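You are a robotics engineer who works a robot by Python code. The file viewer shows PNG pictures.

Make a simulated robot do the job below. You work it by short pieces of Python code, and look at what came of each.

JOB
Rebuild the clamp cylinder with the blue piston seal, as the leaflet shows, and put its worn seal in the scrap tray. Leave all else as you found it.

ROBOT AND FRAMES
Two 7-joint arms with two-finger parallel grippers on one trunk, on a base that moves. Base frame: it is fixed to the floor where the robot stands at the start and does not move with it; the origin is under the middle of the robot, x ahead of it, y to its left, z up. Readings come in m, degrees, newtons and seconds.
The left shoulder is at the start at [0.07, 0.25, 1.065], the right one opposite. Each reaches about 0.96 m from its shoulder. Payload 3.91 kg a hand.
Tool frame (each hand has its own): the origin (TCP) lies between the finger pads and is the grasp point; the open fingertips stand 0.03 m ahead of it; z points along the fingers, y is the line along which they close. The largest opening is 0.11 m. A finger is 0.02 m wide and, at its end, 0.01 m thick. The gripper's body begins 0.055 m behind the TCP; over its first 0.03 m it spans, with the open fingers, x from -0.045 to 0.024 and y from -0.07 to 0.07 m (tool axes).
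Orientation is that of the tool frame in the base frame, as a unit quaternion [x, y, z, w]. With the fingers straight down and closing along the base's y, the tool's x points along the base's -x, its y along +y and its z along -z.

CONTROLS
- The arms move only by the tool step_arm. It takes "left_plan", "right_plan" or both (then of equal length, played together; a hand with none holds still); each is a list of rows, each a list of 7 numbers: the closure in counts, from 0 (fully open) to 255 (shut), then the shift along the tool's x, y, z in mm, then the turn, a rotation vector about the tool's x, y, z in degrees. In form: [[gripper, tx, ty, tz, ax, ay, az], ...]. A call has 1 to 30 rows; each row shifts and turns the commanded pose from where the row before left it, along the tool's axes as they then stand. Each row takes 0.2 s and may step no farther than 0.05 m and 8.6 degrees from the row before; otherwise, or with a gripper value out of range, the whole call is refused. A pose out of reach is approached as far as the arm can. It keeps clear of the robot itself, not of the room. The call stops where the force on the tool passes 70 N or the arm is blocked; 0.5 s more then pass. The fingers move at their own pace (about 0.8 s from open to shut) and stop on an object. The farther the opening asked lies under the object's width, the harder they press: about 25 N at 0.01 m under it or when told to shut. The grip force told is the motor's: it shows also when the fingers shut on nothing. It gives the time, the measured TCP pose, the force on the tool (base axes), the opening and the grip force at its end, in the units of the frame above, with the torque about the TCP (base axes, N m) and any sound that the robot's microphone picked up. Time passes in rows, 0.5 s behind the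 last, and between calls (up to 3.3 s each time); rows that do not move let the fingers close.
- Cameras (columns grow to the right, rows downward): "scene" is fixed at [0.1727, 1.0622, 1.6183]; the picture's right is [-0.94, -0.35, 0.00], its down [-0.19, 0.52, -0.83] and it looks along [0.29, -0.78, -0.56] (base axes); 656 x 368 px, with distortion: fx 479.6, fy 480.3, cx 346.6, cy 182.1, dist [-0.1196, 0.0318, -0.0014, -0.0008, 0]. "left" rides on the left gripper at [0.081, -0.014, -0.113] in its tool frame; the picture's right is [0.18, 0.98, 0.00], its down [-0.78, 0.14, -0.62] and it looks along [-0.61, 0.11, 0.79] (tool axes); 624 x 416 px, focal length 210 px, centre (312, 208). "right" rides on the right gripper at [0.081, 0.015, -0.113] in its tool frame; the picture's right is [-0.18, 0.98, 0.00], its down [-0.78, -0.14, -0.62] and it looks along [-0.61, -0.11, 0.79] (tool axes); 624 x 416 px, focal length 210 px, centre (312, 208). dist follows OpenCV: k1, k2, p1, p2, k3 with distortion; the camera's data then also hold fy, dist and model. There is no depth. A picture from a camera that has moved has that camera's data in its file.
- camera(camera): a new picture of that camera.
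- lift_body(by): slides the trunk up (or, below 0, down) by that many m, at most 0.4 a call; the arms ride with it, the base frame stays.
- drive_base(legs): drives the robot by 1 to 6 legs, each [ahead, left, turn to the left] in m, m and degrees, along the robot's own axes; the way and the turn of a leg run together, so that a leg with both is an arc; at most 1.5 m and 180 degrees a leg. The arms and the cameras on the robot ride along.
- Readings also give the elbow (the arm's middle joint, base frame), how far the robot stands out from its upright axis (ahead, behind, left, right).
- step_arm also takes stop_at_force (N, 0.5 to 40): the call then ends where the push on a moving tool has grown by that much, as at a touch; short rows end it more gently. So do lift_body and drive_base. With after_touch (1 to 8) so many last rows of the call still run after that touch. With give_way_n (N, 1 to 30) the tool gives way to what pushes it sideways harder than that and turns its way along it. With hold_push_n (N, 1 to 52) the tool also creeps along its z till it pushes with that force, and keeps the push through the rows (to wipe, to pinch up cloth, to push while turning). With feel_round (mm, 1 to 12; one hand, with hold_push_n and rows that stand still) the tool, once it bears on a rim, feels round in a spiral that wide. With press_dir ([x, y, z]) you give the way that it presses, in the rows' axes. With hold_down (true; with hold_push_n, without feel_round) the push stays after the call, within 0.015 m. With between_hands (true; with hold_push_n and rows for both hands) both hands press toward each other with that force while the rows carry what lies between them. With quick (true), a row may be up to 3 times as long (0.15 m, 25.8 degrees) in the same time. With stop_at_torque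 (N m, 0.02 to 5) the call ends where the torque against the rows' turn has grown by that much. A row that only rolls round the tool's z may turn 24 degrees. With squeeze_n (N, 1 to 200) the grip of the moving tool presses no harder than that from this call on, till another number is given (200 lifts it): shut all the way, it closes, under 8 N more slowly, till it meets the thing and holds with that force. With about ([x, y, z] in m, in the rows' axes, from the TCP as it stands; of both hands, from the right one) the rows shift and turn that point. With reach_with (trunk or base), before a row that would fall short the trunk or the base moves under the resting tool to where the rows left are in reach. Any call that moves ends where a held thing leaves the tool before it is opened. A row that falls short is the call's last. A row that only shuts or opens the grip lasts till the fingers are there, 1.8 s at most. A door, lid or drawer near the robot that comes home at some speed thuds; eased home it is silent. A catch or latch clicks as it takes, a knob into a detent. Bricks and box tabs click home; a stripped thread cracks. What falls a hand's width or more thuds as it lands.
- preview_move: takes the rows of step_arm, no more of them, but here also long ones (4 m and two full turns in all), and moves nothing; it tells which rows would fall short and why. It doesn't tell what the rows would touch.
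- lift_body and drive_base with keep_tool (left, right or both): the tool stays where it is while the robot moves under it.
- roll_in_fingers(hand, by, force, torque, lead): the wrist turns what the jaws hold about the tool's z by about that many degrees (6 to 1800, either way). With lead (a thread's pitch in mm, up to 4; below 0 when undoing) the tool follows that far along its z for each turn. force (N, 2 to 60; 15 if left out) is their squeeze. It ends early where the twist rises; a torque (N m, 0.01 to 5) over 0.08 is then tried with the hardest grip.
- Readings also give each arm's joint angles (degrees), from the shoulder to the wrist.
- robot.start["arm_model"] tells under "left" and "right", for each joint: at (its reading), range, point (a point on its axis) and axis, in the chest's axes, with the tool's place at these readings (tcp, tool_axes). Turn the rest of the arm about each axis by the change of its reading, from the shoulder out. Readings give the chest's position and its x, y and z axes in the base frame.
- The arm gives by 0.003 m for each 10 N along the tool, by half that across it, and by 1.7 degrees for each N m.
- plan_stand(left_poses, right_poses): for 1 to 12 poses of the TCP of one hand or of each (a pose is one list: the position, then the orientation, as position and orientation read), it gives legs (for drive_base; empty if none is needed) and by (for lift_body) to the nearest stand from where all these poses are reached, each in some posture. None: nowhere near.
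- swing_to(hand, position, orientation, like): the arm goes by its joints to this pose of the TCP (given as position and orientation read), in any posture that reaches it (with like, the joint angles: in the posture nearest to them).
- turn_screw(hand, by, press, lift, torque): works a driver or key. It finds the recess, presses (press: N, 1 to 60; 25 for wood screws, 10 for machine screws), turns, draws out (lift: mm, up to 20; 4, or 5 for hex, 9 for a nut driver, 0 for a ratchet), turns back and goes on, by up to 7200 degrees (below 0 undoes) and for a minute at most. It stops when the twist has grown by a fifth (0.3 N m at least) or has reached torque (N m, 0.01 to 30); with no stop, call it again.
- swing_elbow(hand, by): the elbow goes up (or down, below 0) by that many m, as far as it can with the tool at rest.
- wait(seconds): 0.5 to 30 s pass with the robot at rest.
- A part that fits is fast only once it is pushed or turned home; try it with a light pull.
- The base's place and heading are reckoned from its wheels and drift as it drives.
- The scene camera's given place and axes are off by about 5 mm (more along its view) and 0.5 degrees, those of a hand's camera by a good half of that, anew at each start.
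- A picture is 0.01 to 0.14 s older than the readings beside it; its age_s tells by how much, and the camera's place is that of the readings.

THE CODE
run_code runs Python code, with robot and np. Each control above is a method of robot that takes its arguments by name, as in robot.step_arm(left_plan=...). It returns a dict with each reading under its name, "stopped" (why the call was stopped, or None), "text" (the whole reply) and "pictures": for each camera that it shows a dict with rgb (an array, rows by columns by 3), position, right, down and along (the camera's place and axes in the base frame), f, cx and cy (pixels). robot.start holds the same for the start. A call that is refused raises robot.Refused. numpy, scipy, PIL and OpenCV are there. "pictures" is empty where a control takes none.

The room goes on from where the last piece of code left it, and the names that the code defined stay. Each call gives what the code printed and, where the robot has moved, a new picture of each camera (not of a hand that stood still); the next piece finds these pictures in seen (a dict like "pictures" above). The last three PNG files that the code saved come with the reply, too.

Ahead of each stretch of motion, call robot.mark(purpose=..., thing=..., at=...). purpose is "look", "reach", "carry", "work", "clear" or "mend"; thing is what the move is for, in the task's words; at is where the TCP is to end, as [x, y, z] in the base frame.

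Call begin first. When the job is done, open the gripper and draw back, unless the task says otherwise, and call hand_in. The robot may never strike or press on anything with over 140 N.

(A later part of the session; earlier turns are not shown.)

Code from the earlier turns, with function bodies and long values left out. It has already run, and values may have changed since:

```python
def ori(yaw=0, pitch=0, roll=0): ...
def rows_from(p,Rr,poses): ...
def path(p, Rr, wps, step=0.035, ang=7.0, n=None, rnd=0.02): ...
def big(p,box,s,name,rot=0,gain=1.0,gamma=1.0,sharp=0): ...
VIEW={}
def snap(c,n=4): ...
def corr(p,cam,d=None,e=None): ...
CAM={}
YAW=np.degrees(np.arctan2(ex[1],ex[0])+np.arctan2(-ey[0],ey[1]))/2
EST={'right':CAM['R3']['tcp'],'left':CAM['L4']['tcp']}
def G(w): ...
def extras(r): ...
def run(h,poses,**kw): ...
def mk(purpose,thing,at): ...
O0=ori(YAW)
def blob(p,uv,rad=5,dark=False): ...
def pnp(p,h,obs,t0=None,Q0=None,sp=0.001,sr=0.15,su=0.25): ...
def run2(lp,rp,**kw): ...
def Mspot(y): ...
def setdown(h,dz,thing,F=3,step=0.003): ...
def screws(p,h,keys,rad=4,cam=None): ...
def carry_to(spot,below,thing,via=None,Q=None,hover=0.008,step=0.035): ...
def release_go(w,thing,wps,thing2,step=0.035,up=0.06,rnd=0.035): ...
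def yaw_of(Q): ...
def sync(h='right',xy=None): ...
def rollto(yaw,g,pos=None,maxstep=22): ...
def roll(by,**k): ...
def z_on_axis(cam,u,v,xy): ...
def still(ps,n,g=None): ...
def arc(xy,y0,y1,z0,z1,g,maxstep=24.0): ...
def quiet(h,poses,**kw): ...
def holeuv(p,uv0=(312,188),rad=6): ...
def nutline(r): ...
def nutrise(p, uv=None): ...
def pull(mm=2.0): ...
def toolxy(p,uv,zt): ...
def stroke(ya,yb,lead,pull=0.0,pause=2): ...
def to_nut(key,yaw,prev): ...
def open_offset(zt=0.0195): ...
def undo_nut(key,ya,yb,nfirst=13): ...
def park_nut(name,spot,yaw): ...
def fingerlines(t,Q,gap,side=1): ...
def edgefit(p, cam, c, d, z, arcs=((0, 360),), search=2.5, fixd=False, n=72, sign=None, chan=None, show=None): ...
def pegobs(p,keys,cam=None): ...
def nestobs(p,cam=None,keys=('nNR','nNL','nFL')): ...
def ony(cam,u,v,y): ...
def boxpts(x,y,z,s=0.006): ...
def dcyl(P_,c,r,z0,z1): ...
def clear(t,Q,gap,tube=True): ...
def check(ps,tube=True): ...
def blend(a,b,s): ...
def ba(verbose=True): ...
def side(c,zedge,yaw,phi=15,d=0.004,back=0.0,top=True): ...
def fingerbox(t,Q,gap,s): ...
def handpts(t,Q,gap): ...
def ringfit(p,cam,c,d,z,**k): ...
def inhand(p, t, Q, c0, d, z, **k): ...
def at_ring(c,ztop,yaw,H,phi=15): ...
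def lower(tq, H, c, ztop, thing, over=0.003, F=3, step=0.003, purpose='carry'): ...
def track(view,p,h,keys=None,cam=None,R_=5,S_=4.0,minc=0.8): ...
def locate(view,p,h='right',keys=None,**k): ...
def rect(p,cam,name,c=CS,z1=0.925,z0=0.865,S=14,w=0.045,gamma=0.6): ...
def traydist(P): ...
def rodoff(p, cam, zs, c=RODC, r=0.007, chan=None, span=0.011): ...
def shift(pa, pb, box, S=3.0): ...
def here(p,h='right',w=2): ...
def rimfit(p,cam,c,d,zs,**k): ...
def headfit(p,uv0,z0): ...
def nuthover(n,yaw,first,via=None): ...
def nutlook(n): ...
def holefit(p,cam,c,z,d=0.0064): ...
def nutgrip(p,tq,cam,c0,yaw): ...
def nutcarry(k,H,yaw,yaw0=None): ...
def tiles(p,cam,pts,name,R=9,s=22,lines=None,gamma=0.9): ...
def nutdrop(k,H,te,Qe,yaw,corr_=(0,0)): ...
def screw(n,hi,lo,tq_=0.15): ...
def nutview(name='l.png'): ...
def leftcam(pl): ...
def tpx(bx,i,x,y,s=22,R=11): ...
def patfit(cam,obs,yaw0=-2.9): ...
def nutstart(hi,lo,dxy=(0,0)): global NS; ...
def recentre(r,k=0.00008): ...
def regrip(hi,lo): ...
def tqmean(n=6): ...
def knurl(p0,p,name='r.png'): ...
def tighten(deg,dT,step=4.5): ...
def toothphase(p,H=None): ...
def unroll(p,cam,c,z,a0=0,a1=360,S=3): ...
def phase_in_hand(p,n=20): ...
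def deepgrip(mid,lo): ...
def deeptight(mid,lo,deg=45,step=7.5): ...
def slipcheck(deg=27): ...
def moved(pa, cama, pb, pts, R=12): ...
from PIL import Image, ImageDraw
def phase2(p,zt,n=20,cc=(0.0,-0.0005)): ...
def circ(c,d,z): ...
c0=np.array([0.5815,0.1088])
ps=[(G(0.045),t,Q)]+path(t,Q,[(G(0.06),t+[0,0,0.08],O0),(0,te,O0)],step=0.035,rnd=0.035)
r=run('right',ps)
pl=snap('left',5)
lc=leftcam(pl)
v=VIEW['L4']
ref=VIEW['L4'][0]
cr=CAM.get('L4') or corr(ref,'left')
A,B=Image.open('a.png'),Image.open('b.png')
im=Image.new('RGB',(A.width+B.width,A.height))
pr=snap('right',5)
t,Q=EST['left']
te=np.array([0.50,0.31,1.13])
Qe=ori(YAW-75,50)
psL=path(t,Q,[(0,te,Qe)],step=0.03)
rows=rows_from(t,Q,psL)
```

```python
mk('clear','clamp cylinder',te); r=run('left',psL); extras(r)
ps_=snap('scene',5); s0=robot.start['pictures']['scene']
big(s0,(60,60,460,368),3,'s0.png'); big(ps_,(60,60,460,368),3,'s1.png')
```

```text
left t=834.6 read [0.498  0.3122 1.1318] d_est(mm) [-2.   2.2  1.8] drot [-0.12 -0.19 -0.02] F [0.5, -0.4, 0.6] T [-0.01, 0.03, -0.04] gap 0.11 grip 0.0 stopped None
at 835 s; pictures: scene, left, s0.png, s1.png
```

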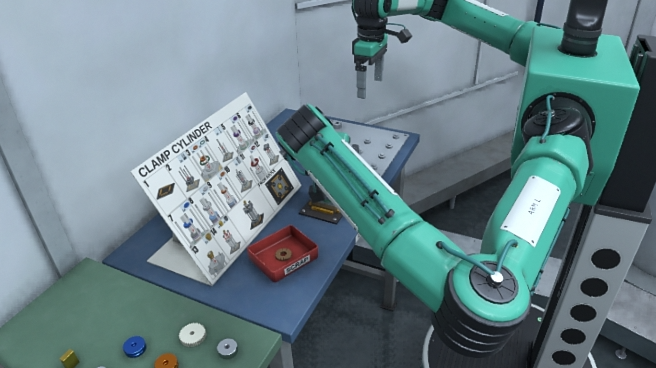

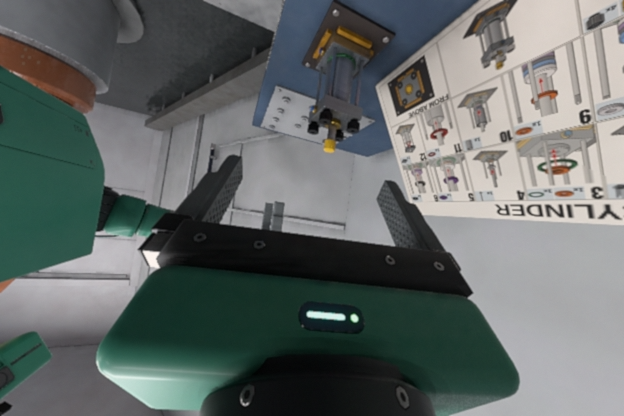

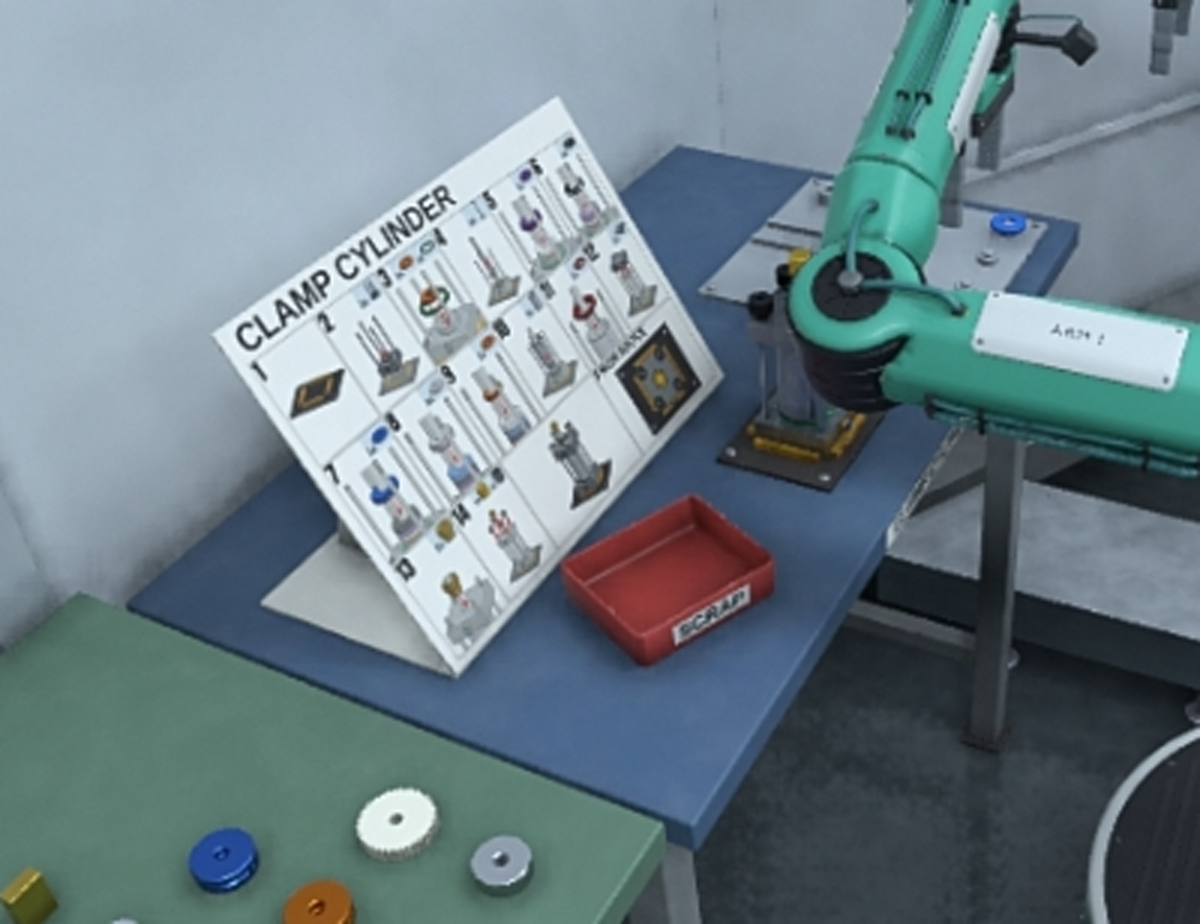

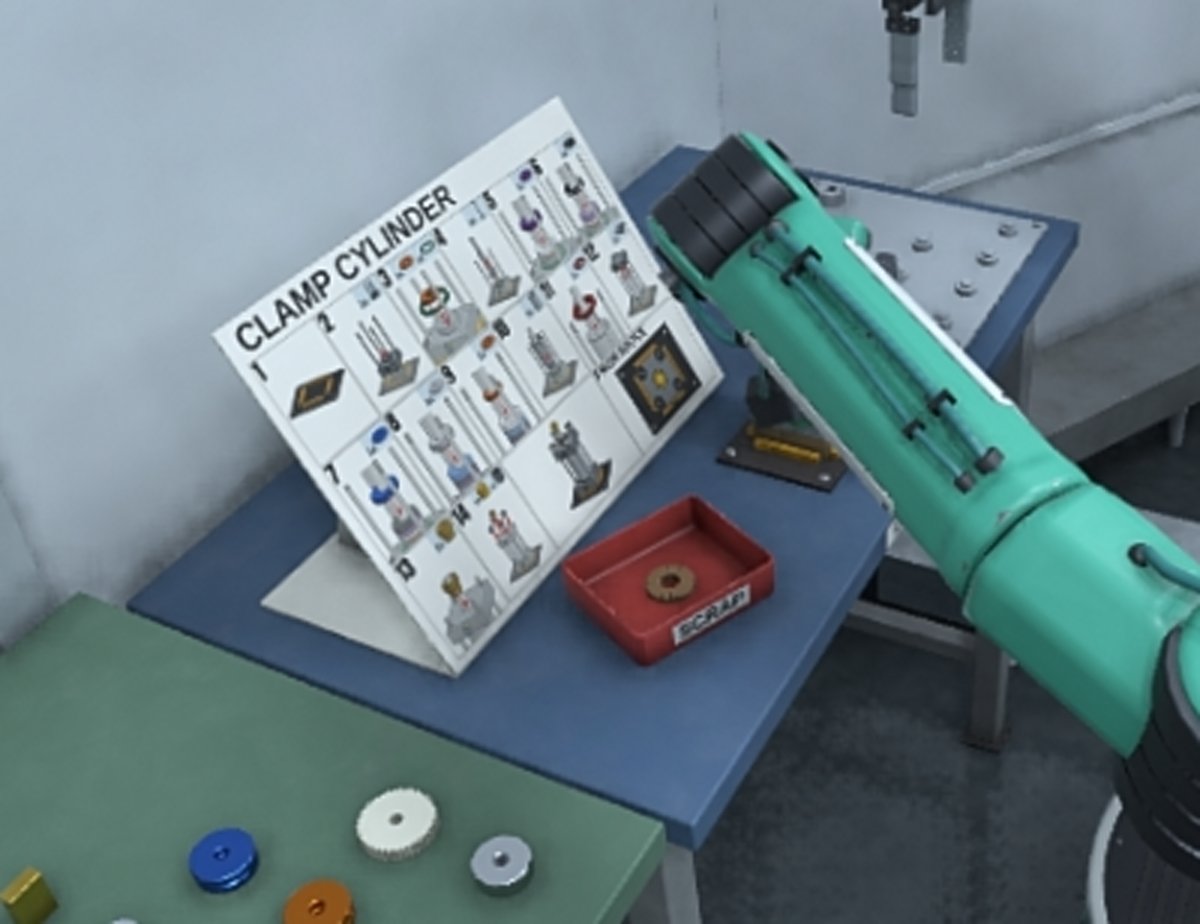

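Request:
hand_in()

```text
Handed in.
```

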